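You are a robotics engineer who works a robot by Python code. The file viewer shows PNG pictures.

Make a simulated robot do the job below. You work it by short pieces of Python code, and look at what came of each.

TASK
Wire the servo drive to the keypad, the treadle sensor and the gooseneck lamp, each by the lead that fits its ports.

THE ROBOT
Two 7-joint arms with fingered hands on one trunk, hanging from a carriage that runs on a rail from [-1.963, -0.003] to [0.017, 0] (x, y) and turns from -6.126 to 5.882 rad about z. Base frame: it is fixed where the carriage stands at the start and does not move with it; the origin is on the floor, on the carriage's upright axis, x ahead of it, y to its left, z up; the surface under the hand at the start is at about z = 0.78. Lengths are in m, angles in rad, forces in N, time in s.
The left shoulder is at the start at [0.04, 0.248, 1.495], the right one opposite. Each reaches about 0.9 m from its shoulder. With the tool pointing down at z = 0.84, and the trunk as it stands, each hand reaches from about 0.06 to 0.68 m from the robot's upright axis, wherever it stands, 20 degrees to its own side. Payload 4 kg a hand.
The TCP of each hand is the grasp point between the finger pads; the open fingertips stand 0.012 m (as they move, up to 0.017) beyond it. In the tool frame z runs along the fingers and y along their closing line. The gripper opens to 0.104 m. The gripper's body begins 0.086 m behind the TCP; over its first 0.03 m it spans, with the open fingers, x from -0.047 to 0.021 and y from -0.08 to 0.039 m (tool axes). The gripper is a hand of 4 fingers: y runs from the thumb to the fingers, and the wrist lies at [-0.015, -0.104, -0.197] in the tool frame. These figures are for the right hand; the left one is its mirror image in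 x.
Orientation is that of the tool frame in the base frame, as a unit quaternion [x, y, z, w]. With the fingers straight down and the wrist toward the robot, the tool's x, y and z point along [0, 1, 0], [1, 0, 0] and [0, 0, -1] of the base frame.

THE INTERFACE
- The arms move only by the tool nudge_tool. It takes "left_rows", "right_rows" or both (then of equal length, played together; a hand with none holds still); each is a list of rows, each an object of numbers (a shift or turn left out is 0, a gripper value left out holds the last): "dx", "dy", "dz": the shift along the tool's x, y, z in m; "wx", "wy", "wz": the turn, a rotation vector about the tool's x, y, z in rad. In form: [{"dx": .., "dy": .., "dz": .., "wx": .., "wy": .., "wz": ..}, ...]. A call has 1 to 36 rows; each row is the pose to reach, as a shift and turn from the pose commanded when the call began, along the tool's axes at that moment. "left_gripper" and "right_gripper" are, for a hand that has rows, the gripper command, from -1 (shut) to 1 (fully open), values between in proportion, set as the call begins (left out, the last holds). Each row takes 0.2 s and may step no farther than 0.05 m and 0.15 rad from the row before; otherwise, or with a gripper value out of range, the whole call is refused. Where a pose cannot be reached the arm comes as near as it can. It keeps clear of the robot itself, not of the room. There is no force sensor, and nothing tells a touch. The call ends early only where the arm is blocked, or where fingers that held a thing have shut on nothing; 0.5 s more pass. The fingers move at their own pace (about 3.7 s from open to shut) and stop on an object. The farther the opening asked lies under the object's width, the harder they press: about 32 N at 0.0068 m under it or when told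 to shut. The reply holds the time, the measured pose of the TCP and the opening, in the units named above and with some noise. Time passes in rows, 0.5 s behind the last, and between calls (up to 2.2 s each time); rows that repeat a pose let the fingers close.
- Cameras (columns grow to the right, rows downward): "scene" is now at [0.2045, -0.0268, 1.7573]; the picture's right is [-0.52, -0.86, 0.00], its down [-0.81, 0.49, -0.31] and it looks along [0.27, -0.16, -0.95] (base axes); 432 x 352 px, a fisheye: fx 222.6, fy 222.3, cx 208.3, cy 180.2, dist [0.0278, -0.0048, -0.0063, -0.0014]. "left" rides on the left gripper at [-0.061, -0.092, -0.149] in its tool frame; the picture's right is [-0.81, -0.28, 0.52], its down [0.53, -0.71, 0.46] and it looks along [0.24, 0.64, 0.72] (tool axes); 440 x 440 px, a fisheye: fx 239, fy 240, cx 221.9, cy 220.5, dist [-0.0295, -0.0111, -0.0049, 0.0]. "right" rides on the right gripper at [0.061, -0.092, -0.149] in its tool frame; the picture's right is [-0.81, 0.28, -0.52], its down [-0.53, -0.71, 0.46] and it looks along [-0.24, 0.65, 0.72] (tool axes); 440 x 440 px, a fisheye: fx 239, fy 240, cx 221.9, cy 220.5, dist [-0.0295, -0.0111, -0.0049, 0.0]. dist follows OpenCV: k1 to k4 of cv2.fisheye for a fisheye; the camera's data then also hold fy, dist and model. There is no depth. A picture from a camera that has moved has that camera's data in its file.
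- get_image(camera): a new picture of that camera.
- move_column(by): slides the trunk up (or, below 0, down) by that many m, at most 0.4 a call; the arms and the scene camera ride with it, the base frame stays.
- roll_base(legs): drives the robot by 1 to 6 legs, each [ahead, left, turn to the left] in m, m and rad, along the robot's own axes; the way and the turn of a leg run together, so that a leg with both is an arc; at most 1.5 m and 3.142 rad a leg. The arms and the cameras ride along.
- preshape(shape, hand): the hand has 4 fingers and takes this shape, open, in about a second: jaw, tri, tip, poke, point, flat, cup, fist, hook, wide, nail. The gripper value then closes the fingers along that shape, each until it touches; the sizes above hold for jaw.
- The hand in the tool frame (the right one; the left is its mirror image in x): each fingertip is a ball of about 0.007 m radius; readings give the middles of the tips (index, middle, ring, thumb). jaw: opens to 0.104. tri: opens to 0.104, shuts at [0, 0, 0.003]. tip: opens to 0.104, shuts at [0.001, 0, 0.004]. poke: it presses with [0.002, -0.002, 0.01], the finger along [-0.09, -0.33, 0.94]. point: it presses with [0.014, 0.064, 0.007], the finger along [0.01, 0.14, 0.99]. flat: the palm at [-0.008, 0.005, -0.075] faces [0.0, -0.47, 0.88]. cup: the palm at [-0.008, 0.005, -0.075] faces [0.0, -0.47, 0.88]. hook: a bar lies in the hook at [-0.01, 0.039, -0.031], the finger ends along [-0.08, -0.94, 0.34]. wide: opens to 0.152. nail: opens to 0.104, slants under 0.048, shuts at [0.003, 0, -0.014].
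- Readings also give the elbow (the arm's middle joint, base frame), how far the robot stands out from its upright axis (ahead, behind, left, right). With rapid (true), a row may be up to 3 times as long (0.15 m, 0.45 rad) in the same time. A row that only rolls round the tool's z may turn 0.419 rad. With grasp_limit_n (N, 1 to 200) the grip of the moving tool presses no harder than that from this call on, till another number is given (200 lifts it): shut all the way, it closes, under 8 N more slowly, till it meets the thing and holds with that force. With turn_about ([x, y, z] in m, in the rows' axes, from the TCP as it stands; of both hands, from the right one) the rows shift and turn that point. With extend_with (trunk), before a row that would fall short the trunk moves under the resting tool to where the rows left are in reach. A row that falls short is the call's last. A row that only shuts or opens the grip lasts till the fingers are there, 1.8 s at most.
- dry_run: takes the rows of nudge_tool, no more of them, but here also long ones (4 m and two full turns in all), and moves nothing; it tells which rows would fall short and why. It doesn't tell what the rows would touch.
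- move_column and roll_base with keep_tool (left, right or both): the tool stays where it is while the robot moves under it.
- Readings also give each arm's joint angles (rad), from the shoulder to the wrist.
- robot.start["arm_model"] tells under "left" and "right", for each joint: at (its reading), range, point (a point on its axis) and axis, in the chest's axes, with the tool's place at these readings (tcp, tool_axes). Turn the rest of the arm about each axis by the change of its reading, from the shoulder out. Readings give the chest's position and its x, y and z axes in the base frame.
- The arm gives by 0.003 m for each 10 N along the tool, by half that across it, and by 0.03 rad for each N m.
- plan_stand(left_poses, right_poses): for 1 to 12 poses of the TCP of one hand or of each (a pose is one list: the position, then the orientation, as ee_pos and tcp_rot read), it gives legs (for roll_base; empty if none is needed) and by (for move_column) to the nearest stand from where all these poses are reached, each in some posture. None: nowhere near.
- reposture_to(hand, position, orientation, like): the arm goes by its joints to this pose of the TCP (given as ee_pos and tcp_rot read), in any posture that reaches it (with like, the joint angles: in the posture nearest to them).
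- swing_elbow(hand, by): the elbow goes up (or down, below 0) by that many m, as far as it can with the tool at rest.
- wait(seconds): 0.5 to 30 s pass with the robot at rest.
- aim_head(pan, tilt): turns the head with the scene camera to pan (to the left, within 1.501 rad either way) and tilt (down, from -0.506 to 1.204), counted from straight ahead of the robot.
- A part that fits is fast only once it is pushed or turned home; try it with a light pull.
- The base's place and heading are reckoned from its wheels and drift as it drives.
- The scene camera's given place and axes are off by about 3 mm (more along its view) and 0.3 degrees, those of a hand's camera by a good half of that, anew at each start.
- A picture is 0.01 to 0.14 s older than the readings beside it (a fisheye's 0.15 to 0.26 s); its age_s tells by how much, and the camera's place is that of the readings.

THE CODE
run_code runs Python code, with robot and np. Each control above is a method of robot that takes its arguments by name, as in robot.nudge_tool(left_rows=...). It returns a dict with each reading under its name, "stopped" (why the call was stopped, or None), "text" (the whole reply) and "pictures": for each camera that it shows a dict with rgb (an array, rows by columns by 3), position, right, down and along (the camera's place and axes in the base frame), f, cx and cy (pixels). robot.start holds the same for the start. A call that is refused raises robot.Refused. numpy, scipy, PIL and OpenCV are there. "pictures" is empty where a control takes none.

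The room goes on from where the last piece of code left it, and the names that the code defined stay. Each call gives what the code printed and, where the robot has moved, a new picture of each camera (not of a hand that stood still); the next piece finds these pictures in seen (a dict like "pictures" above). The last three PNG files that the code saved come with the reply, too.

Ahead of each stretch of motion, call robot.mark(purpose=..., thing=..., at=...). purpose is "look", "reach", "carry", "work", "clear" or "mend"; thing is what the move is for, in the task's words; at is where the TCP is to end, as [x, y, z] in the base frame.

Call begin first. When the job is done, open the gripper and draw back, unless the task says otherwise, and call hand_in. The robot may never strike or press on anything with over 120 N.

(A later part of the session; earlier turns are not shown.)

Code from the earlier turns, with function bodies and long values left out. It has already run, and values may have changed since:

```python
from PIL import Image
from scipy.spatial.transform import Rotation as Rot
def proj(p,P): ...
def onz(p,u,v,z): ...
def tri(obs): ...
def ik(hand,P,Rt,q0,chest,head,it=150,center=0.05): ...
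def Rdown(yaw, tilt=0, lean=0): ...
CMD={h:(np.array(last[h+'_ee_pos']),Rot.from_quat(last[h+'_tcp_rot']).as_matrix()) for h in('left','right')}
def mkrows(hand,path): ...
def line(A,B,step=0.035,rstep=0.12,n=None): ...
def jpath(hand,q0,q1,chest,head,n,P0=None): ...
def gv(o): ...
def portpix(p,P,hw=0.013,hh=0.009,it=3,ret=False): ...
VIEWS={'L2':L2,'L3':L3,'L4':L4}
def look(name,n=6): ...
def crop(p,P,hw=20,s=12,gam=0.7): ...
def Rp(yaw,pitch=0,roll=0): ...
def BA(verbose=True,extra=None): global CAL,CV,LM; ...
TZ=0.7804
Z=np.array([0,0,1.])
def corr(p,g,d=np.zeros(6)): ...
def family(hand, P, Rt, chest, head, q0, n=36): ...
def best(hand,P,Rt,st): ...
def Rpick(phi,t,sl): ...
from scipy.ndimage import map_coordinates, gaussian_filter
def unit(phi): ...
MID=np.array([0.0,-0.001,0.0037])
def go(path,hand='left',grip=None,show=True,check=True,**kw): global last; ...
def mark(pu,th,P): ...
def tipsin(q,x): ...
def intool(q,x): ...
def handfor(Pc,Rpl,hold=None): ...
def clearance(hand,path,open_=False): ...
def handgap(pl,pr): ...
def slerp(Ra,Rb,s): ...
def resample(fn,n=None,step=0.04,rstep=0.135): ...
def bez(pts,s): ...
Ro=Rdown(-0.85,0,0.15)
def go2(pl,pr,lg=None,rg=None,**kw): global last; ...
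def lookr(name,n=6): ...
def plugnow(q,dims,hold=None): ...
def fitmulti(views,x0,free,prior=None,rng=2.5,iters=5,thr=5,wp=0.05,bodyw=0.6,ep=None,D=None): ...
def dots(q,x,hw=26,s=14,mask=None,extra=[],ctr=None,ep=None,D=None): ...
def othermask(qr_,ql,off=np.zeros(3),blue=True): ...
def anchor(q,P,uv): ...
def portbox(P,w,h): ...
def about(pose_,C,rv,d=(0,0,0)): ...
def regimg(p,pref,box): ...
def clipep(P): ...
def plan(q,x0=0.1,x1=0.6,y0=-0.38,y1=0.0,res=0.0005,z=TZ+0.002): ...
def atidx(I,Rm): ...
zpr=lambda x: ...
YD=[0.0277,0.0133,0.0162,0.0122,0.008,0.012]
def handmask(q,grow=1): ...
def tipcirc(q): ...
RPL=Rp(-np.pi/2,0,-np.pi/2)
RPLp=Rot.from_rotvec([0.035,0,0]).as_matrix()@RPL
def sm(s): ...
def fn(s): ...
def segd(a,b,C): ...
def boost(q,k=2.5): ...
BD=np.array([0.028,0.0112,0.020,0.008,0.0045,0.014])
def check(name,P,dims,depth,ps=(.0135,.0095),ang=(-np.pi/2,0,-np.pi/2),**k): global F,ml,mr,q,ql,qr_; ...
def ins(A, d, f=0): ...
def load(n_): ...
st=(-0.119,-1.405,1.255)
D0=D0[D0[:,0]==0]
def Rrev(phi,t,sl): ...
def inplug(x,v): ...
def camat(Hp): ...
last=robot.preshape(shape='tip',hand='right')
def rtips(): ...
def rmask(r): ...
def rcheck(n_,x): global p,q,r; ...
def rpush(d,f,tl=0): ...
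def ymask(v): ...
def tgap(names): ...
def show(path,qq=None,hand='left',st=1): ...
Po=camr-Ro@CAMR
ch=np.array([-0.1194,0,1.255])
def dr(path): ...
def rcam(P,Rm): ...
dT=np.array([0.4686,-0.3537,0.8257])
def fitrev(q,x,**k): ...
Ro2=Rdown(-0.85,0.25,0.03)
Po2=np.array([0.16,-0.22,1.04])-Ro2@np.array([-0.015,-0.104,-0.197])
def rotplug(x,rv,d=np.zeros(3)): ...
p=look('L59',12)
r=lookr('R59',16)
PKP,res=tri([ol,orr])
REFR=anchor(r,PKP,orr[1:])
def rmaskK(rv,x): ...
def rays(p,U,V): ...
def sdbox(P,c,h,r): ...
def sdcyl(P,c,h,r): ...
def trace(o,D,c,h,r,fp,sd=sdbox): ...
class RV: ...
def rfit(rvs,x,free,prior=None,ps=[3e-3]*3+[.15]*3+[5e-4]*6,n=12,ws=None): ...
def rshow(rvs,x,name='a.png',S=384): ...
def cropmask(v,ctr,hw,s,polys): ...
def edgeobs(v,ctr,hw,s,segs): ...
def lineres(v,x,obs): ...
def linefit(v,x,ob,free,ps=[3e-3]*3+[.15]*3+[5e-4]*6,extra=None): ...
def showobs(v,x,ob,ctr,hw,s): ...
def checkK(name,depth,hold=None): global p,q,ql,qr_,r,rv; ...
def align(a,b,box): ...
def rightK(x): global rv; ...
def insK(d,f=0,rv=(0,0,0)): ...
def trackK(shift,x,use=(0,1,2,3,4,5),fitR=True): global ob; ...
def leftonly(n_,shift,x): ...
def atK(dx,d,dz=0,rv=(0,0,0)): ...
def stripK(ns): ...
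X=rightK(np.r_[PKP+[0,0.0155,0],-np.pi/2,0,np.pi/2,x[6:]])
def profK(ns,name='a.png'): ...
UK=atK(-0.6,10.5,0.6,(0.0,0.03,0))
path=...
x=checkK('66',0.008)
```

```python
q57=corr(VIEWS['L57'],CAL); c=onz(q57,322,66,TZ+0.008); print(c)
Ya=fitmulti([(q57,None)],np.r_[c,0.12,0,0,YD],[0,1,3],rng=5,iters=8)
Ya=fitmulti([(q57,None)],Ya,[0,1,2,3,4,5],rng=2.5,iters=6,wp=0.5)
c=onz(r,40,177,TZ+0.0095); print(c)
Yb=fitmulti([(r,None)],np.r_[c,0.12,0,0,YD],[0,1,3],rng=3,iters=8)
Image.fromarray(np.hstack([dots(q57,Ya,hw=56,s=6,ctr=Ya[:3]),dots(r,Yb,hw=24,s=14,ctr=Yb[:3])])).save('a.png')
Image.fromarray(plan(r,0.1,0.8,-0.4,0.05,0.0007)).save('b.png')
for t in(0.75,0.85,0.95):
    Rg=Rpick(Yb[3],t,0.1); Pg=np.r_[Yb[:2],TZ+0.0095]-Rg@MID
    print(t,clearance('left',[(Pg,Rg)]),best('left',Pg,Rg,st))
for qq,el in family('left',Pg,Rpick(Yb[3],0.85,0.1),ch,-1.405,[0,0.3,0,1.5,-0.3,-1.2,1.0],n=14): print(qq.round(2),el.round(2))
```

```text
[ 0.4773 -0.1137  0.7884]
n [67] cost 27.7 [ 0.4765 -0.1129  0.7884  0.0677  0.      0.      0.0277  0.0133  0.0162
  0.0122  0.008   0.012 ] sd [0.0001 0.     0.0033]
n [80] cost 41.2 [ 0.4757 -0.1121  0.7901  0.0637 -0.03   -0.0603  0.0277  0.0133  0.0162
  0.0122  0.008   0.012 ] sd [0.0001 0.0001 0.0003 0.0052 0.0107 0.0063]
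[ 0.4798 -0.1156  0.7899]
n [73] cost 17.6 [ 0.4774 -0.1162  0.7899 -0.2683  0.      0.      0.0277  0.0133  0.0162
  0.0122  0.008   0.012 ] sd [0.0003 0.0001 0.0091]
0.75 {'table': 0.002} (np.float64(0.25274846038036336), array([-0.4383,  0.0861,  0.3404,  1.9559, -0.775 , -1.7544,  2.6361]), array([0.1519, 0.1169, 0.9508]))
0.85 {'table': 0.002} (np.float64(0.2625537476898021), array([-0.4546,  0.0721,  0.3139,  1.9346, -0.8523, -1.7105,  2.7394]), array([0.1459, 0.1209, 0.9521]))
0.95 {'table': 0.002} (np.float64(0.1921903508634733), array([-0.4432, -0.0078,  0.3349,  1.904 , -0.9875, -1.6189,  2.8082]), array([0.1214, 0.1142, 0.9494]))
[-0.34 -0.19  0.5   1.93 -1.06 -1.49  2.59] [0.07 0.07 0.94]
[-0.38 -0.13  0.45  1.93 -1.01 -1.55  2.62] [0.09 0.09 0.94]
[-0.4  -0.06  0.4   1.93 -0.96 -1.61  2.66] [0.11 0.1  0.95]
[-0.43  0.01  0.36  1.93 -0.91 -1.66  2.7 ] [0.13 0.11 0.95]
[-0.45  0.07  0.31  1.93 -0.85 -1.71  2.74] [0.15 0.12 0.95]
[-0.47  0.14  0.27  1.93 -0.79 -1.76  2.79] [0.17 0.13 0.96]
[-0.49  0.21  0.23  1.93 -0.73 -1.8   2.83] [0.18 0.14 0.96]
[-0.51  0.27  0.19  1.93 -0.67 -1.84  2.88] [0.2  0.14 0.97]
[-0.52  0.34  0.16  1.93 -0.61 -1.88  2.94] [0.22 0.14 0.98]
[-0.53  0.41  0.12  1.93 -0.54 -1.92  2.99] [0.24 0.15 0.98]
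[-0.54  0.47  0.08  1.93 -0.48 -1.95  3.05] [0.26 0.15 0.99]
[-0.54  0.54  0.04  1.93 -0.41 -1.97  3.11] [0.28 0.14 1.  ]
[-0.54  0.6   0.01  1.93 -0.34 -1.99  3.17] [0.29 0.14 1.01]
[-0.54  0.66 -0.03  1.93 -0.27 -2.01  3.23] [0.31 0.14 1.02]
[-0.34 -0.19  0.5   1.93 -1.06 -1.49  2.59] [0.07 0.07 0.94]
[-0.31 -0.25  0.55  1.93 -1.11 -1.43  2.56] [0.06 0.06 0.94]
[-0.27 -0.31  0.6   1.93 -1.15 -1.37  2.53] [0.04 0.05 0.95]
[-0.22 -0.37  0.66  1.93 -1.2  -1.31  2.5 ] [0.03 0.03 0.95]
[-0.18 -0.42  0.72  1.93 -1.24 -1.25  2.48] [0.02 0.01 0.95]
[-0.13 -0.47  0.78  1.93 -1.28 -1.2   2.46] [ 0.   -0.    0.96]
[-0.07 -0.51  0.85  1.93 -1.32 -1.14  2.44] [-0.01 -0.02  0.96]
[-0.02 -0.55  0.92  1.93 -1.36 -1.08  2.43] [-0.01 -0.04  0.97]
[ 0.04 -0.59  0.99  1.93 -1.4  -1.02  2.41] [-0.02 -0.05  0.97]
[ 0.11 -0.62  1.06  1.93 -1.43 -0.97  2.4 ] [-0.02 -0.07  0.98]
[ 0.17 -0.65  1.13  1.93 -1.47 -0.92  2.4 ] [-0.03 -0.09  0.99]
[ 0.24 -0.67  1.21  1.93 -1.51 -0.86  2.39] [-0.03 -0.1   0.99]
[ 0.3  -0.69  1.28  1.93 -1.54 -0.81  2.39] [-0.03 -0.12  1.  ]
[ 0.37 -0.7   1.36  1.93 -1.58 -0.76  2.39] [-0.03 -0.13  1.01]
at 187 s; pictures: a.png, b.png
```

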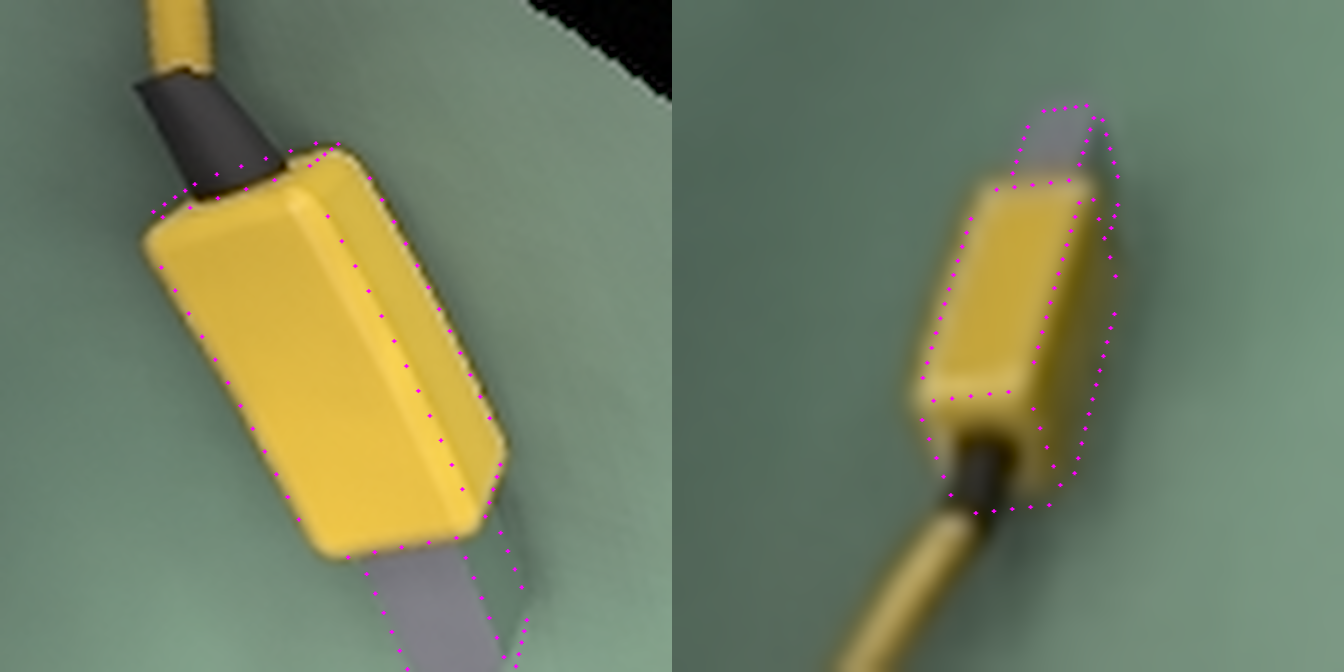

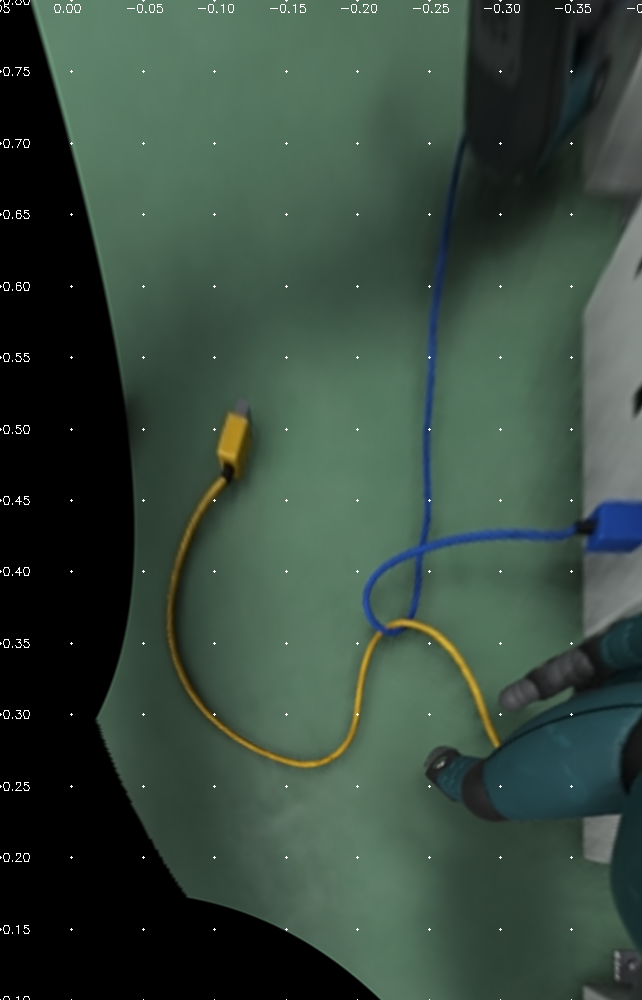

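```python
phi=-0.268; ax,nn=unit(phi)
Rg=Rpick(phi,0.85,0.1); Pg=np.array([0.4765,-0.116,TZ+0.0092])-ax*0.003-Rg@MID
UK=atK(-0.4,11.0,0.5,(0,0.03,0)); P0,R0c=UK
Rmid=Rot.from_rotvec([0,-0.7,0]).as_matrix()@Rdown(-0.7,0,0)
a1=np.linalg.norm(Rot.from_matrix(R0c.T@Rmid).as_rotvec()); a2=np.linalg.norm(Rot.from_matrix(Rmid.T@Rg).as_rotvec()); print(a1,a2,Rot.from_matrix(R0c.T@Rmid).as_rotvec(),Rot.from_matrix(Rmid.T@Rg).as_rotvec())
def rot2(u):
    u=np.clip(u,0,1)*(a1+a2); return slerp(R0c,Rmid,u/a1) if u<a1 else slerp(Rmid,Rg,(u-a1)/a2)
out=[(P0+d_,R0c) for d_ in([-0.014,0.005,0],[-0.028,0.010,0.003],[-0.036,0.018,0.018])]
P1=out[-1][0]
main=resample(lambda s:(bez([P1,P1+[-0.02,0.05,0.06],np.array([0.56,-0.17,0.88]),Pg+[0,0,0.075],Pg+[0,0,0.02]],s),rot2(s)),step=0.02,rstep=0.148)
pl=[UK]*3+out+main+[(Pg+[0,0,0.008],Rg),(Pg+[0,0,0.002],Rg)]
print(len(pl),clearance('left',pl[5:-2]))
pr=[CMD['right']]*10+line(CMD['right'],(Po,Ro),n=10); pr+=[pr[-1]]*(len(pl)-len(pr)); print(handgap(pl,pr),clearance('right',pr))
print(robot.dry_run(left_rows=mkrows('left',pl[-36:]),right_rows=mkrows('right',pr[-36:]))['text'])
show(pl[5:],st=3)
```

```text
2.853424663571212 2.091315121023505 [ 0.694  -1.2621 -2.4632] [-0.1282 -0.1768 -2.0799]
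42 {'drive': 0.045, 'keypad': 0.024, 'table': 0.022}
0.097 {'lamp': 0.047, 'neck': 0.045, 'head': 0.037, 'treadle': 0.044, 'lever': 0.043}
left hand would fall short: row 22, 23, 24, 25, 26, 27, 28, 29, 30, 31, 32, 33, 34, 35, 36 (row 22: joint 1, 7 at its end (1 is at the shoulder); short by 0.002 m and 0.279 rad; another posture of the arm reaches the last pose; with extend_with the robot looks for a place from which the rows are in reach)
left fingertips at the last pose, as now bent (base frame): [[0.479, -0.105, 0.794], [0.423, -0.11, 0.828], [0.406, -0.108, 0.819], [0.472, -0.124, 0.794]]
right fingertips at the last pose, as now bent (base frame): [[0.126, -0.268, 0.837], [0.105, -0.259, 0.891], [0.092, -0.269, 0.901], [0.093, -0.232, 0.845]]
[ 0.677 -0.32   0.844] [-0.51  1.54 -0.31  1.49 -0.08 -0.29 -1.06] el [0.46 0.04 1.22] wr [ 0.549 -0.185  0.968] 0.0
[ 0.667 -0.3    0.861] [-0.24  1.66 -0.72  1.6  -0.62 -0.44 -0.01] el [0.46 0.03 1.26] wr [ 0.53  -0.162  0.971] 0.0
[ 0.65  -0.277  0.872] [-0.07  1.7  -0.96  1.72 -0.7  -0.66  0.5 ] el [0.46 0.04 1.27] wr [ 0.502 -0.141  0.969] 0.0
[ 0.63  -0.253  0.878] [ 0.02  1.72 -1.09  1.84 -0.67 -0.88  0.87] el [0.46 0.04 1.28] wr [ 0.469 -0.125  0.967] 0.0
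[ 0.606 -0.227  0.88 ] [ 0.07  1.74 -1.18  1.94 -0.6  -1.1   1.22] el [0.46 0.05 1.28] wr [ 0.435 -0.113  0.966] 0.0
[ 0.581 -0.202  0.879] [ 0.11  1.74 -1.24  2.04 -0.51 -1.27  1.57] el [0.45 0.05 1.28] wr [ 0.402 -0.103  0.968] 0.0
[ 0.555 -0.179  0.875] [ 0.14  1.75 -1.3   2.13 -0.4  -1.4   1.94] el [0.45 0.05 1.28] wr [ 0.374 -0.094  0.973] 0.0
[ 0.531 -0.159  0.868] [ 0.17  1.69 -1.35  2.17 -0.3  -1.6   2.3 ] el [0.46 0.05 1.27] wr [ 0.341 -0.091  0.963] 0.0
[ 0.509 -0.141  0.859] [ 0.11  1.55 -1.28  2.16 -0.16 -1.88  2.64] el [0.45 0.04 1.22] wr [ 0.303 -0.107  0.939] 0.0
[ 0.491 -0.128  0.848] [-0.07  1.42 -1.03  2.12  0.01 -1.99  2.98] el [0.45 0.04 1.18] wr [ 0.281 -0.132  0.924] 0.0195
[ 0.478 -0.118  0.835] [-0.68  0.61  0.03  2.07 -0.65 -1.92  2.6 ] el [0.29 0.17 1.03] wr [ 0.276 -0.161  0.919] 0.0
[ 0.471 -0.114  0.818] [-0.45 -0.07  0.39  2.02 -1.02 -1.59  2.51] el [0.1  0.11 0.95] wr [ 0.287 -0.186  0.921] 0.0
[ 0.471 -0.114  0.794] [-0.33 -0.23  0.51  1.95 -1.09 -1.47  2.57] el [0.06 0.07 0.94] wr [ 0.294 -0.193  0.905] 0.0
at 187 s; pictures: scene
```

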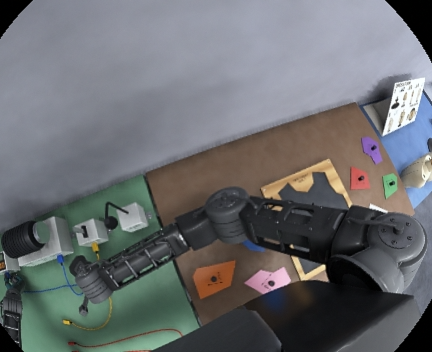

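```python
R1=slerp(R0c,Rmid,0.2); H1=(np.array([0.64,-0.255,0.885]),R1)
seg=resample(lambda s:(bez([P1,P1+[-0.01,0.015,0.03],H1[0]],s),slerp(R0c,R1,s)),step=0.025,rstep=0.145)
print(len(seg),robot.dry_run(left_rows=mkrows('left',[UK]+out+seg))['text'][:100])
qq=np.array(last['left_joint angles'])
for P,Rm in out+seg: qq,e,el,_=ik('left',P,Rm,qq,ch,-1.405,it=30,center=0.002)
print(qq,el)
H2=(Pg+[0,0,0.06],Rg); q2,e,el,_=ik('left',*H2,[-0.47,0.03,0.36,2.1,-0.8,-1.75,2.6],ch,-1.405,center=0); print(q2,e,el)
jp=jpath('left',qq,q2,ch,-1.405,20); print([a[0].round(3).tolist() for a in jp[::2]],clearance('left',jp),handgap(jp,[(Po,Ro)]*20))
```

```text
5 every row is in reach
left fingertips at the last pose, as now bent (base frame): [[0.642, -0.263, 0
[-0.2423  1.8423 -0.9034  1.8034 -0.7319 -0.6544  0.3669] [0.4523 0.0208 1.3124]
[-0.4663  0.057   0.3472  2.1146 -0.8729 -1.7904  2.5939] 3.11424135930131e-16 [0.141  0.1243 0.9532]
[[0.61, -0.276, 0.868], [0.554, -0.313, 0.847], [0.51, -0.342, 0.843], [0.479, -0.361, 0.849], [0.464, -0.367, 0.861], [0.462, -0.359, 0.874], [0.47, -0.334, 0.882], [0.482, -0.291, 0.883], [0.488, -0.23, 0.875], [0.482, -0.155, 0.86]] {'treadle': 0.029, 'lever': 0.021, 'drive': -0.008, 'motor': -0.011, 'table': 0.038} 0.072
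at 187 s; pictures: scene
```

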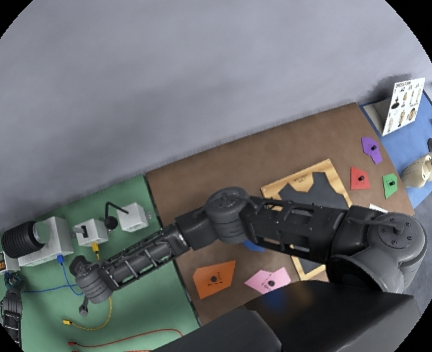

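```python
WL=np.array([0.015,-0.104,-0.197]); W1=P1+R0c@WL; W2=Pg+[0,0,0.02]+Rg@WL
cands=[]
for ym,tl,dy in((-0.7,0.7,0),(-0.3,0.5,0.0),(-0.3,0.5,-0.04),(0.0,0.3,-0.03),(0.3,0.9,-0.02)):
    Rmid=Rot.from_rotvec([0,-tl,0]).as_matrix()@Rdown(ym,0,0)
    Rq=Rot.from_rotvec([0,-0.7,0]).as_matrix()@Rdown(-0.7,0,0); Rq=slerp(R0c,Rq,0.5)
    keys=[R0c,Rq,Rmid,Rg]
    def rotk(s,keys=keys):
        k=list(keys)
        while len(k)>1: k=[slerp(a,b,s) for a,b in zip(k,k[1:])]
        return k[0]
    def fn(s):
        Rm=rotk(s); W=W1+(W2-W1)*s+np.array([0,dy,0])*4*s*(1-s); P=W-Rm@WL
        P[2]=bez([P1[2],0.90,0.89,Pg[2]+0.02],s); return (P,Rm)
    main=resample(fn,step=0.025,rstep=0.148); path=out+main+[(Pg+[0,0,0.002],Rg)]
    t=robot.dry_run(left_rows=mkrows('left',path[-36:]),right_rows=mkrows('right',(line(CMD['right'],(Po,Ro),n=8)+[(Po,Ro)]*36)[:len(path[-36:])]))['text'].split('\n')[0]; i=t.find('(row')
    print(ym,tl,dy,len(main),clearance('left',main),t[:30] if i<0 else t[i:i+100],[a[0].round(2).tolist() for a in main[::5]]); cands.append(main)
```

```text
-0.7 0.7 0 33 {'drive': 0.005, 'motor': 0.026, 'keypad': 0.016, 'table': 0.022} (row 24: joint 1, 7 at its end (1 is at the shoulder); short by 0.001 m and 0.611 rad; another postu [[0.67, -0.32, 0.85], [0.65, -0.32, 0.87], [0.63, -0.31, 0.88], [0.61, -0.28, 0.88], [0.59, -0.23, 0.87], [0.55, -0.18, 0.85], [0.5, -0.13, 0.82]]
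-0.3 0.5 0.0 33 {'drive': 0.009, 'motor': 0.028, 'keypad': 0.015, 'table': 0.022} (row 24: joint 1, 7 at its end (1 is at the shoulder); short by 0.002 m and 0.419 rad; another postu [[0.67, -0.32, 0.85], [0.65, -0.32, 0.87], [0.64, -0.3, 0.88], [0.62, -0.27, 0.88], [0.59, -0.22, 0.87], [0.55, -0.18, 0.85], [0.5, -0.13, 0.82]]
-0.3 0.5 -0.04 33 {'drive': -0.011, 'motor': -0.004, 'keypad': 0.002, 'table': 0.022} (row 24: joint 1, 7 at its end (1 is at the shoulder); short by 0.003 m and 0.506 rad; another postu [[0.67, -0.33, 0.85], [0.65, -0.35, 0.87], [0.64, -0.34, 0.88], [0.62, -0.31, 0.88], [0.59, -0.26, 0.87], [0.55, -0.2, 0.85], [0.5, -0.14, 0.82]]
0.0 0.3 -0.03 34 {'drive': -0.002, 'motor': 0.008, 'keypad': 0.004, 'table': 0.022} (row 23: joint 1, 2, 7 at its end (1 is at the shoulder); short by 0.002 m and 0.471 rad; another po [[0.67, -0.33, 0.85], [0.65, -0.34, 0.87], [0.65, -0.32, 0.88], [0.63, -0.29, 0.88], [0.6, -0.24, 0.87], [0.56, -0.2, 0.86], [0.51, -0.15, 0.83]]
0.3 0.9 -0.02 33 {'drive': -0.009, 'motor': 0.004, 'keypad': 0.004, 'table': 0.013} (row 24: joint 3, 5 at its end (1 is at the shoulder); short by 0.002 m and 0.349 rad; another postu [[0.67, -0.33, 0.85], [0.65, -0.34, 0.87], [0.64, -0.34, 0.88], [0.64, -0.3, 0.88], [0.62, -0.23, 0.87], [0.58, -0.17, 0.86], [0.51, -0.12, 0.83]]
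at 187 s; pictures: scene
```

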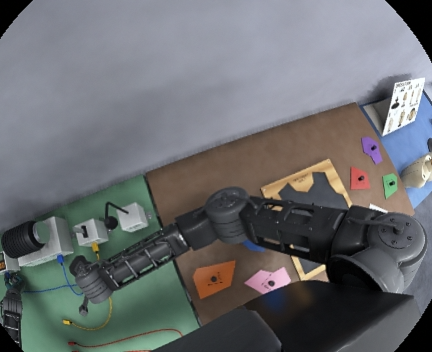

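```python
Rmid=Rot.from_rotvec([0,-0.7,0]).as_matrix()@Rdown(-0.7,0,0); Pm_=np.array([0.55,-0.235,0.875])
main=resample(lambda s:(bez([P1,P1+[-0.015,0.04,0.05],Pm_+[0.04,-0.02,0.005],Pm_],s),slerp(R0c,Rmid,s)),step=0.025,rstep=0.148)
pl=[UK]*3+out+main
pr=[CMD['right']]*8+line(CMD['right'],(Po,Ro),n=12); pr+=[pr[-1]]*(len(pl)-len(pr))
print(len(pl),clearance('left',pl[5:]),handgap(pl,pr))
mark('clear','keypad lead (blue), second plug',Pm_)
go2(pl,pr,lg=gv(0.026))
p=look('L67',4); q=corr(p,CAL); r=lookr('R67',4)
def rest():
    P0,R0c=CMD['left']
    return resample(lambda s:(bez([P0,P0+[-0.025,0.045,0],Pg+[0,-0.01,0.07],Pg+[0,0,0.02]],s),slerp(R0c,Rg,s)),step=0.02,rstep=0.148)+[(Pg+[0,0,0.009],Rg),(Pg+[0,0,0.002],Rg)]
print(robot.dry_run(left_rows=mkrows('left',rest()))['text'][:250])
```

```text
26 {'drive': 0.039, 'keypad': 0.024, 'table': 0.026} 0.182
t 192.3 None [] [-0.119, 0.0004, 1.2553]
left [ 0.5516 -0.2379  0.8753] [ 1.6 -2.9  0.3] [ 0.0071  0.0004 -0.0028] 0.0252 [-0.124, 1.677, -0.862, 2.077, -0.216, -1.396, 1.997] [0.4572, 0.0337, 1.2625]
right [ 0.109  -0.2514  0.8457] [-0.6  0.3  1.7] [ 0.0022 -0.0004  0.0051] 0.0359 [0.798, 0.0, -1.592, 1.798, 0.351, -1.52, 1.169] [-0.2884, -0.305, 1.0263]
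L67 cam in tool [-0.0625 -0.0928 -0.1501]
every row is in reach
left fingertips at the last pose, as now bent (base frame): [[0.479, -0.096, 0.794], [0.431, -0.113, 0.819], [0.414, -0.112, 0.812], [0.471, -0.136, 0.792]]
at 192 s; pictures: scene, right, left
```

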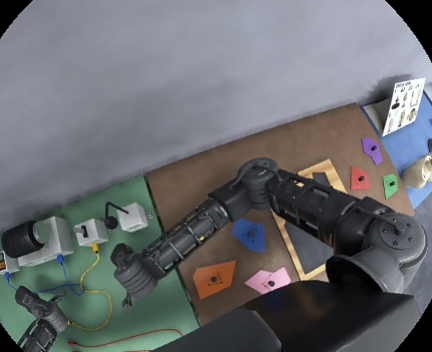

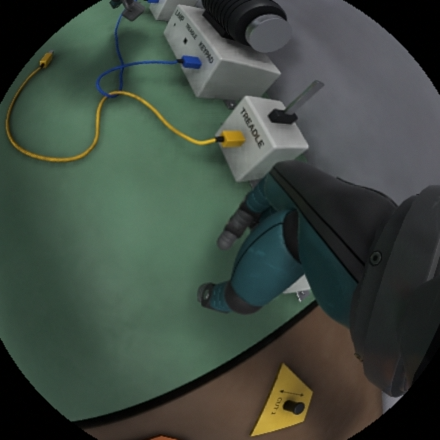

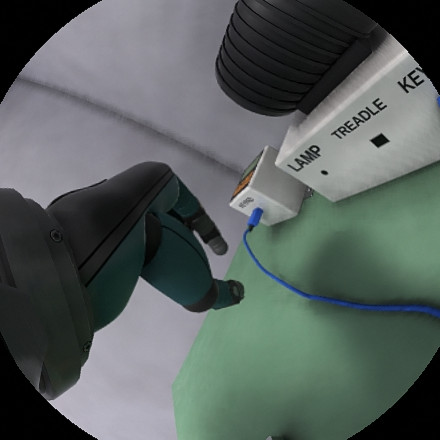

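```python
pl=rest()
hold=(Rg.T@(np.array([0.4765,-0.116,TZ+0.0085])-Pg),Rg.T@Rp(phi))
Hs=handfor(dT+[0,0.066,0.02],RPL,hold)
print(len(pl),clearance('left',pl),handgap(pl,[CMD['right']]*len(pl)))
print(robot.dry_run(left_rows=mkrows('left',pl+[(Pg+[0,0,0.04],Rg)]+line((Pg+[0,0,0.04],Rg),Hs,rstep=0.15)))['text'][:250])
x=np.r_[PKP+[0,0.014,0],-np.pi/2,0,np.pi/2,BD]
Image.fromarray(np.hstack([dots(q,x,hw=20,s=16,ctr=PKP,D=D0),crop(q,PKP,20,16)])).save('a.png')
show(pl,st=2)
```

```text
17 {'table': 0.004} 0.095
every row is in reach
left fingertips at the last pose, as now bent (base frame): [[0.472, -0.285, 0.826], [0.497, -0.243, 0.855], [0.49, -0.226, 0.859], [0.47, -0.287, 0.866]]
[ 0.545 -0.226  0.875] [-0.08  1.64 -0.92  2.09 -0.22 -1.51  2.11] el [0.46 0.04 1.25] wr [ 0.357 -0.155  0.973] 0.0
[ 0.532 -0.206  0.873] [-0.03  1.57 -0.98  2.1  -0.18 -1.7   2.32] el [0.46 0.04 1.23] wr [ 0.333 -0.154  0.96 ] 0.0
[ 0.518 -0.186  0.87 ] [-0.04  1.5  -0.97  2.11 -0.12 -1.87  2.54] el [0.45 0.04 1.21] wr [ 0.311 -0.157  0.948] 0.0
[ 0.505 -0.166  0.864] [-0.1   1.42 -0.89  2.1  -0.04 -1.99  2.79] el [0.45 0.04 1.18] wr [ 0.294 -0.162  0.94 ] 0.0039
[ 0.492 -0.148  0.856] [-0.31  1.32 -0.64  2.09 -0.   -1.99  2.98] el [0.44 0.06 1.15] wr [ 0.283 -0.169  0.934] 0.0357
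[ 0.481 -0.132  0.845] [-0.63  0.63  0.02  2.07 -0.62 -1.96  2.59] el [0.3  0.16 1.03] wr [ 0.279 -0.177  0.93 ] 0.0
[ 0.474 -0.121  0.83 ] [-0.51  0.09  0.28  2.04 -0.96 -1.69  2.48] el [0.15 0.14 0.96] wr [ 0.283 -0.185  0.927] 0.0
[ 0.471 -0.114  0.812] [-0.37 -0.17  0.47  2.   -1.04 -1.55  2.56] el [0.08 0.08 0.94] wr [ 0.294 -0.193  0.923] 0.0
[ 0.471 -0.114  0.794] [-0.33 -0.22  0.51  1.95 -1.09 -1.47  2.57] el [0.06 0.07 0.94] wr [ 0.294 -0.193  0.905] 0.0
at 192 s; pictures: scene, a.png
```

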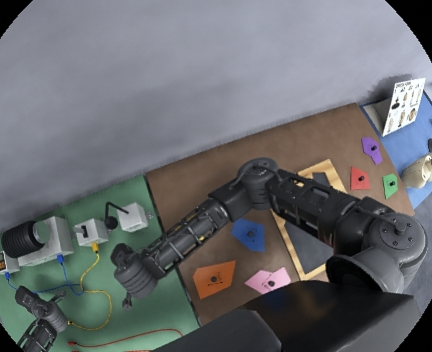

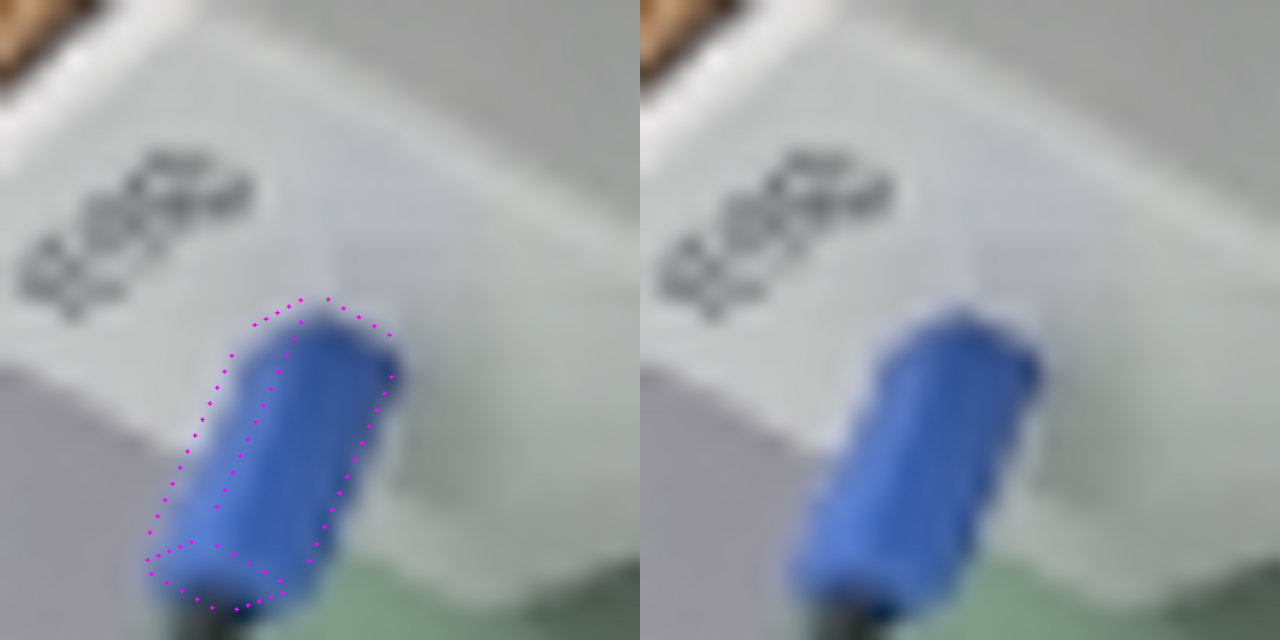

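```python
mark('reach','treadle lead (yellow), free plug',Pg)
go(pl[:-3])
p=look('L68',5); q=corr(p,CAL)
x=np.r_[0.4765,-0.116,TZ+0.0083,phi,0,0,YD]
Y68=fitmulti([(q,handmask(q))],x,[0,1,3],rng=3.5,iters=7)
print(tipsin(q,Y68))
Image.fromarray(np.hstack([dots(q,Y68,hw=32,s=12,mask=handmask(q),extra=tipcirc(q),ctr=Y68[:3]),crop(q,Y68[:3],32,12)])).save('a.png')
```

```text
t 195.8 stopped None pos [ 0.4742 -0.1167  0.8235] err mm [ 2.5 -0.1  1.9] rot err [ 0.0064 -0.0033  0.0014] open 0.0252 
 q [-0.553, 0.38, 0.141, 2.018, -0.658, -1.927, 2.791] elbow [0.2318, 0.1523, 0.9841] chest [-0.1184, -0.0009, 1.2539] tips [0.0002, 0.0199, 0.004] [-0.0004, -0.0211, 0.0029]
L68 cam in tool [-0.0612 -0.0936 -0.1492]
n [11] cost 3.4 [ 0.4723 -0.1133  0.7887 -0.8621  0.      0.      0.0277  0.0133  0.0162
  0.0122  0.008   0.012 ] sd [0.0003 0.0002 0.0188]
[[ -3.9705  16.474   35.3886]
 [ 17.7133 -17.8707  29.6596]]
at 196 s; pictures: scene, left, a.png
```

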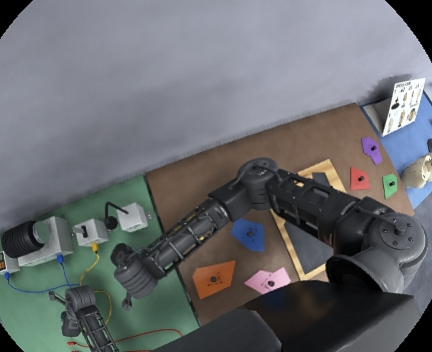

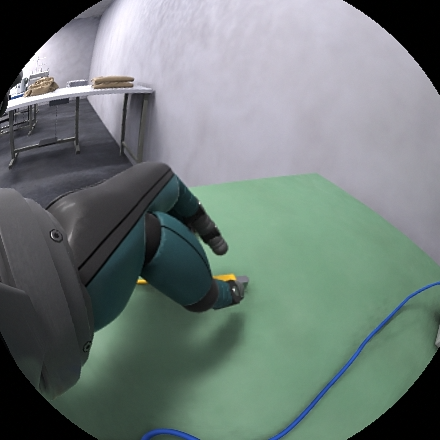

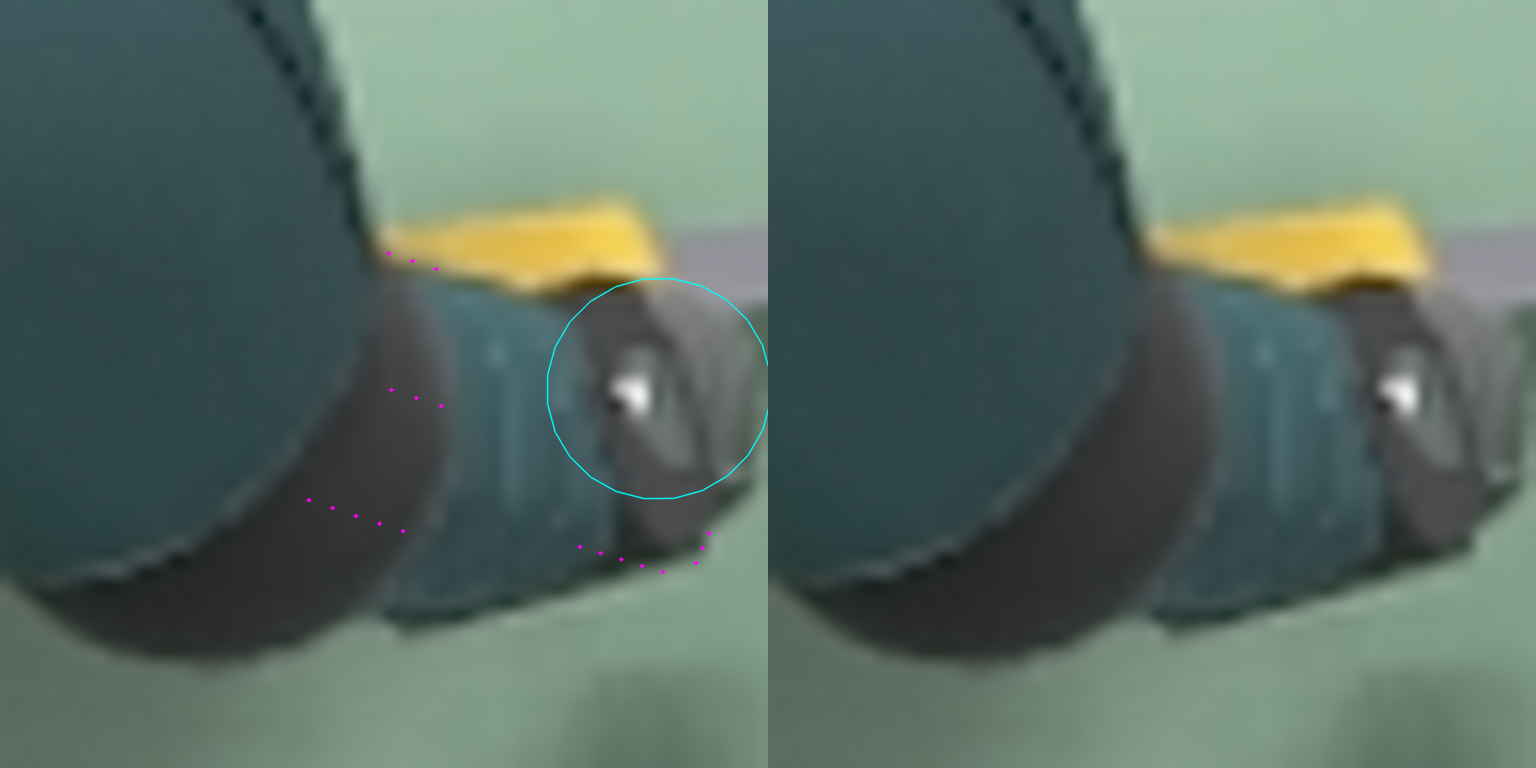

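```python
m=np.ones((440,440),np.uint8); m[268:281,215:256]=0; m[268:290,245:256]=0
Y68=fitmulti([(q,m)],x,[0,1,3],rng=3,iters=7,wp=0.5)
im0=dots(q,Y68,hw=32,s=12,mask=m,ctr=Y68[:3])
assert np.linalg.norm(Y68[:2]-x[:2])<0.005 and abs(Y68[3]-phi)<0.12
Pg=np.r_[Y68[:2],TZ+0.0088]-ax*0.003-Rg@MID-[0.0015,0,0]
go(line(CMD['left'],(Pg+[0,0,0.018],Rg),n=1)+[(Pg+[0,0,0.008],Rg),(Pg,Rg)])
p=look('L69',5); q=corr(p,CAL)
Y69=fitmulti([(q,handmask(q))],Y68,[0,1,3],rng=3,iters=7,wp=0.3)
print(tipsin(q,Y69))
Image.fromarray(np.hstack([im0,dots(q,Y69,hw=32,s=12,mask=handmask(q),extra=tipcirc(q),ctr=Y69[:3])])).save('a.png')
```

```text
n [13] cost 8.2 [ 0.4762 -0.1174  0.7887 -0.1905  0.      0.      0.0277  0.0133  0.0162
  0.0122  0.008   0.012 ] sd [0.0003 0.0004 0.0235]
t 196.9 stopped None pos [ 0.4702 -0.1168  0.7924] err mm [ 1.  -1.6  0.7] rot err [ 0.0012 -0.0019 -0.0035] open 0.0252 
 q [-0.49, 0.204, 0.22, 1.939, -0.747, -1.81, 2.838] elbow [0.1828, 0.1362, 0.9619] chest [-0.1187, -0.001, 1.2536] tips [0.0002, 0.0199, 0.004] [-0.0005, -0.0203, 0.0031]
L69 cam in tool [-0.0604 -0.0917 -0.1488]
n [81] cost 38.0 [ 0.4779 -0.1141  0.7887 -0.282   0.      0.      0.0277  0.0133  0.0162
  0.0122  0.008   0.012 ] sd [0.0001 0.0001 0.0065]
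[[ -5.387   15.8244   2.2946]
 [ -2.1204 -24.2258   0.6662]]
at 197 s; pictures: scene, left, a.png
```

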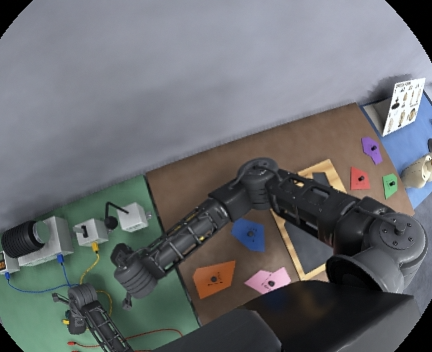

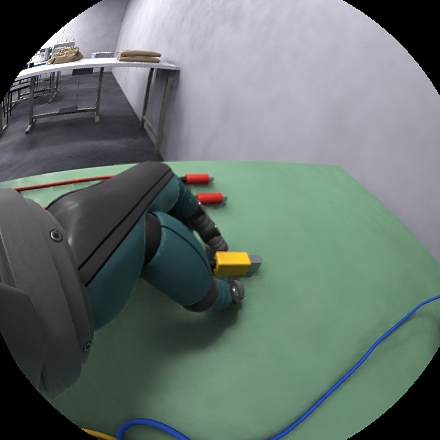

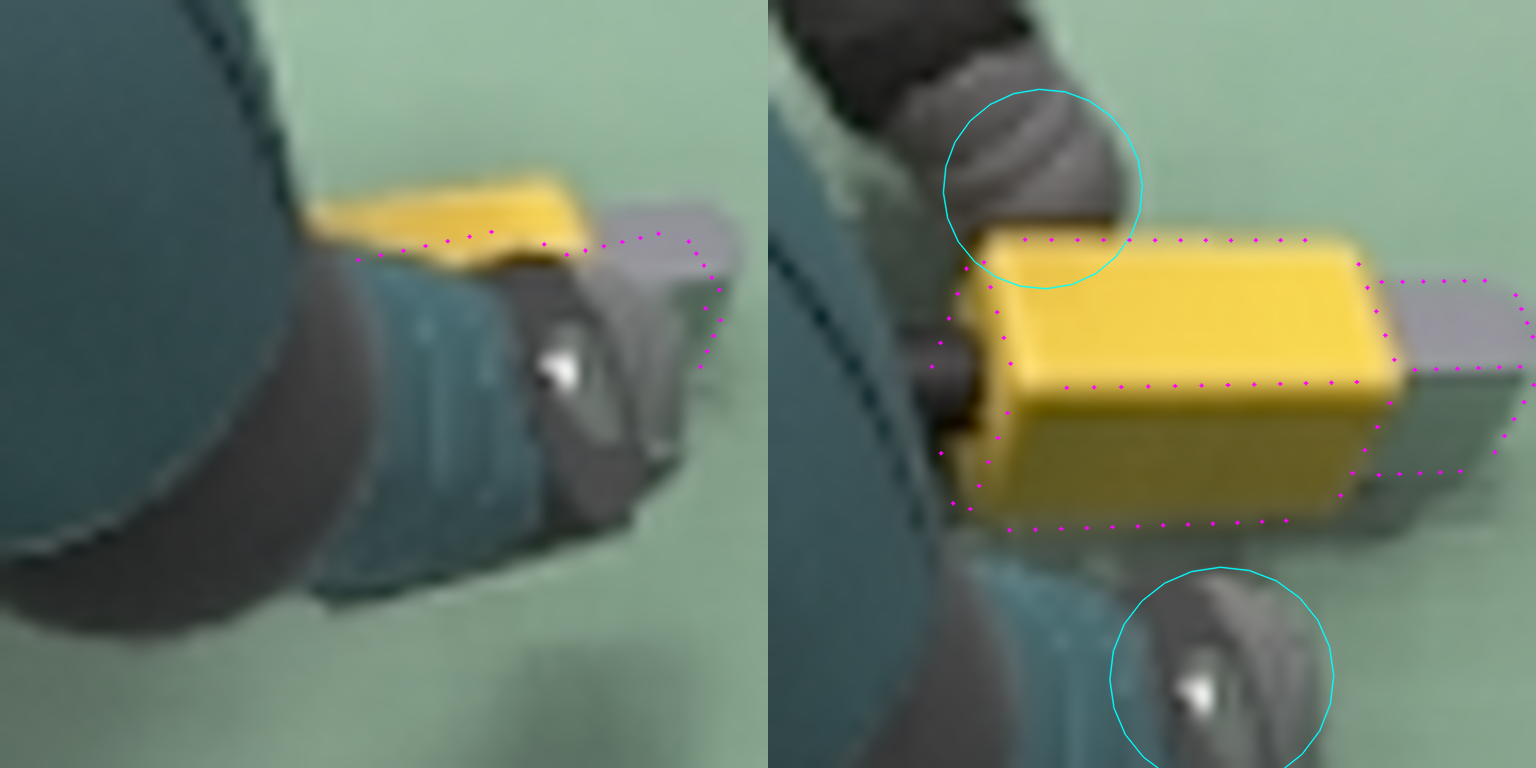

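```python
Pg2=Pg+nn*0.0035+ax*0.0015-Z*0.0005
go([(Pg2,Rg)]*3,grip=-1,grasp_limit_n=8)
p=look('L70',5); q=corr(p,CAL)
Y70=fitmulti([(q,handmask(q))],Y69,[0,1,3],rng=3,iters=7,wp=0.3)
Y70=fitmulti([(q,handmask(q))],Y70,list(range(6)),rng=2,iters=6,wp=0.5,prior=zpr)
print(tipsin(q,Y70),intool(q,Y70))
Image.fromarray(np.hstack([crop(q,Y70[:3],32,12),dots(q,Y70,hw=32,s=12,mask=handmask(q),extra=tipcirc(q),ctr=Y70[:3])])).save('a.png')
HOLD=intool(q,Y70); print(clearance('left',[handfor(dT+[0,0.014,0],RPL)]))
```

```text
t 197.9 stopped None pos [ 0.4733 -0.1128  0.7931] err mm [ 1.7 -0.6  1.9] rot err [ 0.0028 -0.0047 -0.0029] open 0.0088 
 q [-0.497, 0.206, 0.227, 1.941, -0.742, -1.805, 2.836] elbow [0.1856, 0.1331, 0.9617] chest [-0.1187, -0.0009, 1.2536] tips [-0.0016, 0.0115, 0.0045] [-0.0003, -0.0144, 0.0035]
L70 cam in tool [-0.0594 -0.0921 -0.1488]
n [62] cost 31.7 [ 0.4784 -0.117   0.7887 -0.3517  0.      0.      0.0277  0.0133  0.0162
  0.0122  0.008   0.012 ] sd [0.0001 0.0001 0.0072]
n [59] cost 19.7 [ 0.4782 -0.117   0.789  -0.334   0.0034  0.0712  0.0277  0.0133  0.0162
  0.0122  0.008   0.012 ] sd [0.0002 0.0002 0.0002 0.0102 0.0109 0.0163]
[[ -3.9166  14.3745   1.2877]
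 [ -1.934  -11.5      1.0046]] (array([-0.0019, -0.0033,  0.0068]), array([[-0.6538, -0.0921, -0.751 ],
       [-0.1381,  0.9904, -0.0013],
       [ 0.7439,  0.1029, -0.6603]]))
{'drive': 0.01, 'motor': 0.039, 'table': 0.006}
at 198 s; pictures: scene, left, a.png
```

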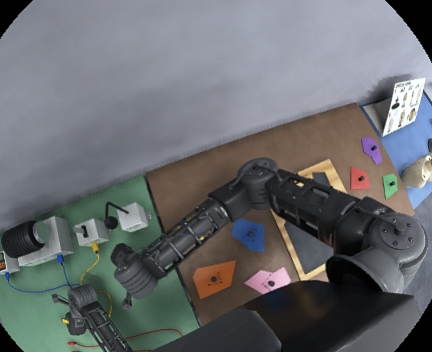

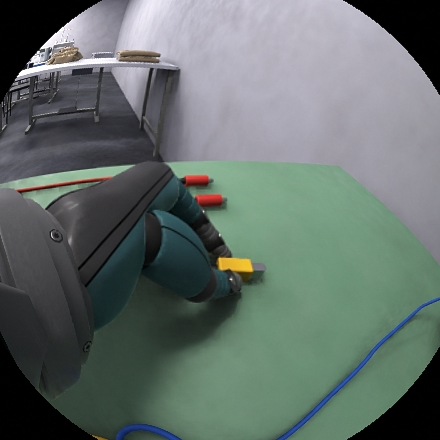

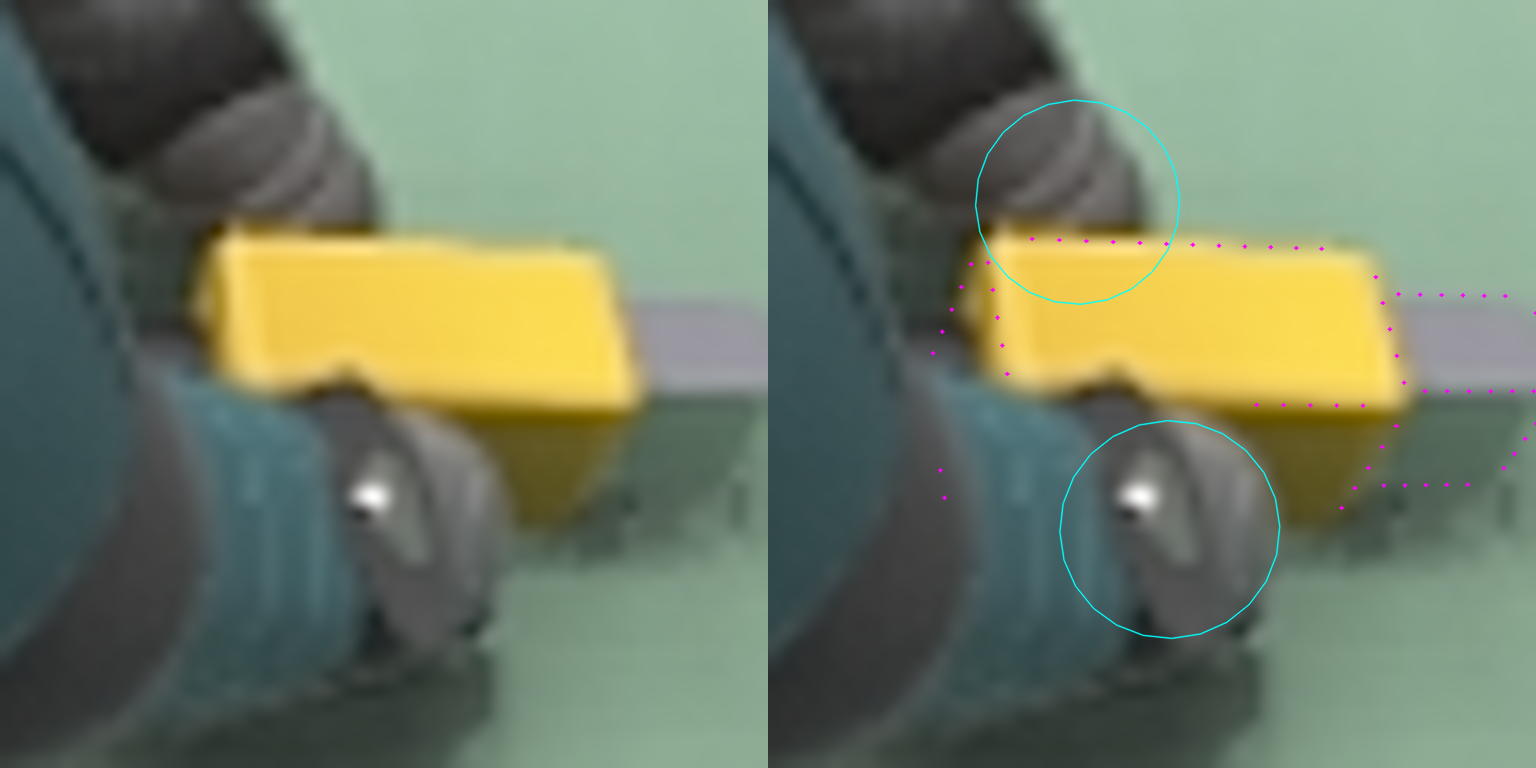

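```python
Hs=handfor(dT+[0,0.062,0.018],RPLp)
P0,R0c=CMD['left']
def fn(s):
    u=np.clip((s-0.05)/0.92,0,1)
    return (bez([P0,P0+[0,0.0,0.07],Hs[0]+[0.015,0.08,0.03],Hs[0]],s),slerp(R0c,Hs[1],0.5*u+0.5*sm(u)))
pl=resample(fn,step=0.022,rstep=0.145); n=len(pl); k0=n*2//5
pr=[CMD['right']]*k0+line(CMD['right'],(Po2,Ro2),n=n-k0)
print(n,clearance('left',pl[1:]),handgap(pl,pr))
mark('carry','treadle lead (yellow), free plug, to the servo drive',Hs[0])
go2(pl,pr,lg=-1,grasp_limit_n=9.5)
p=look('L71',6); q=corr(p,CAL); r=lookr('R71',8); print(last['left_fingertips'])
ol=portpix(q,dT); orr=portpix(r,dT); PD,res=tri([ol,orr]); print(PD,res)
REFL=anchor(q,PD,ol[1:]); REFR=anchor(r,PD,orr[1:]); off=REFL['position']-q['position']
BLUEMASK=True
x=plugnow(q,YD); x[:3]+=off
ml=handmask(q); mr=othermask(REFR,q,off,blue=True)
F=fitmulti([(REFL,ml),(REFR,mr)],x,[0,1,2],rng=3)
F=fitmulti([(REFL,ml),(REFR,mr)],F,list(range(6)),wp=0.3,iters=7,rng=2)
print(tipsin(q,F),F[3:6]-[-np.pi/2,0,-np.pi/2])
Image.fromarray(np.hstack([dots(REFL,F,hw=32,s=12,mask=ml,ctr=F[:3]+[0,-.007,0]),dots(REFR,F,hw=32,s=12,mask=mr,ctr=F[:3]+[0,-.025,-0.005],extra=portbox(PD,.0135,.0095))])).save('a.png')
```

```text
15 {'table': 0.025} 0.11
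t 201.4 None [] [-0.1188, -0.001, 1.2536]
left [ 0.4744 -0.2833  0.8422] [2.7 1.6 0.6] [ 0.0007 -0.0049 -0.0006] 0.007 [-0.164, 0.51, 0.77, 1.381, 1.274, -1.737, 1.637] [0.3029, 0.0553, 0.9816]
right [ 0.271  -0.2521  0.8505] [-1.4  0.   0.7] [-0.0029  0.0085 -0.0004] 0.0359 [0.756, -0.335, -1.531, 1.292, 0.297, -1.15, 1.196] [-0.1916, -0.2609, 1.0397]
L71 cam in tool [-0.0614 -0.0909 -0.1496]
[[-0.0016, 0.0115, 0.0045], [0.008, -0.0018, -0.0579], [0.0247, -0.0041, -0.0655], [-0.0001, -0.0127, 0.0022]]
[ 0.4672 -0.3531  0.8255] [array([1.2, 0.9]), array([-0.8,  0.6])]
n [64, 66] cost 51.9 [ 0.4702 -0.292   0.8436 -1.5697  0.035  -1.5668  0.0277  0.0133  0.0162
  0.0122  0.008   0.012 ] sd [0.0001 0.0001 0.0001]
n [61, 69] cost 45.1 [ 0.4703 -0.2919  0.8435 -1.5546  0.025  -1.5121  0.0277  0.0133  0.0162
  0.0122  0.008   0.012 ] sd [0.0001 0.0001 0.0001 0.0075 0.0064 0.013 ]
[[ -5.8467  14.2697   2.337 ]
 [ -4.9492 -10.0077   4.065 ]] [0.0162 0.025  0.0586]
at 201 s; pictures: scene, right, left, a.png
```

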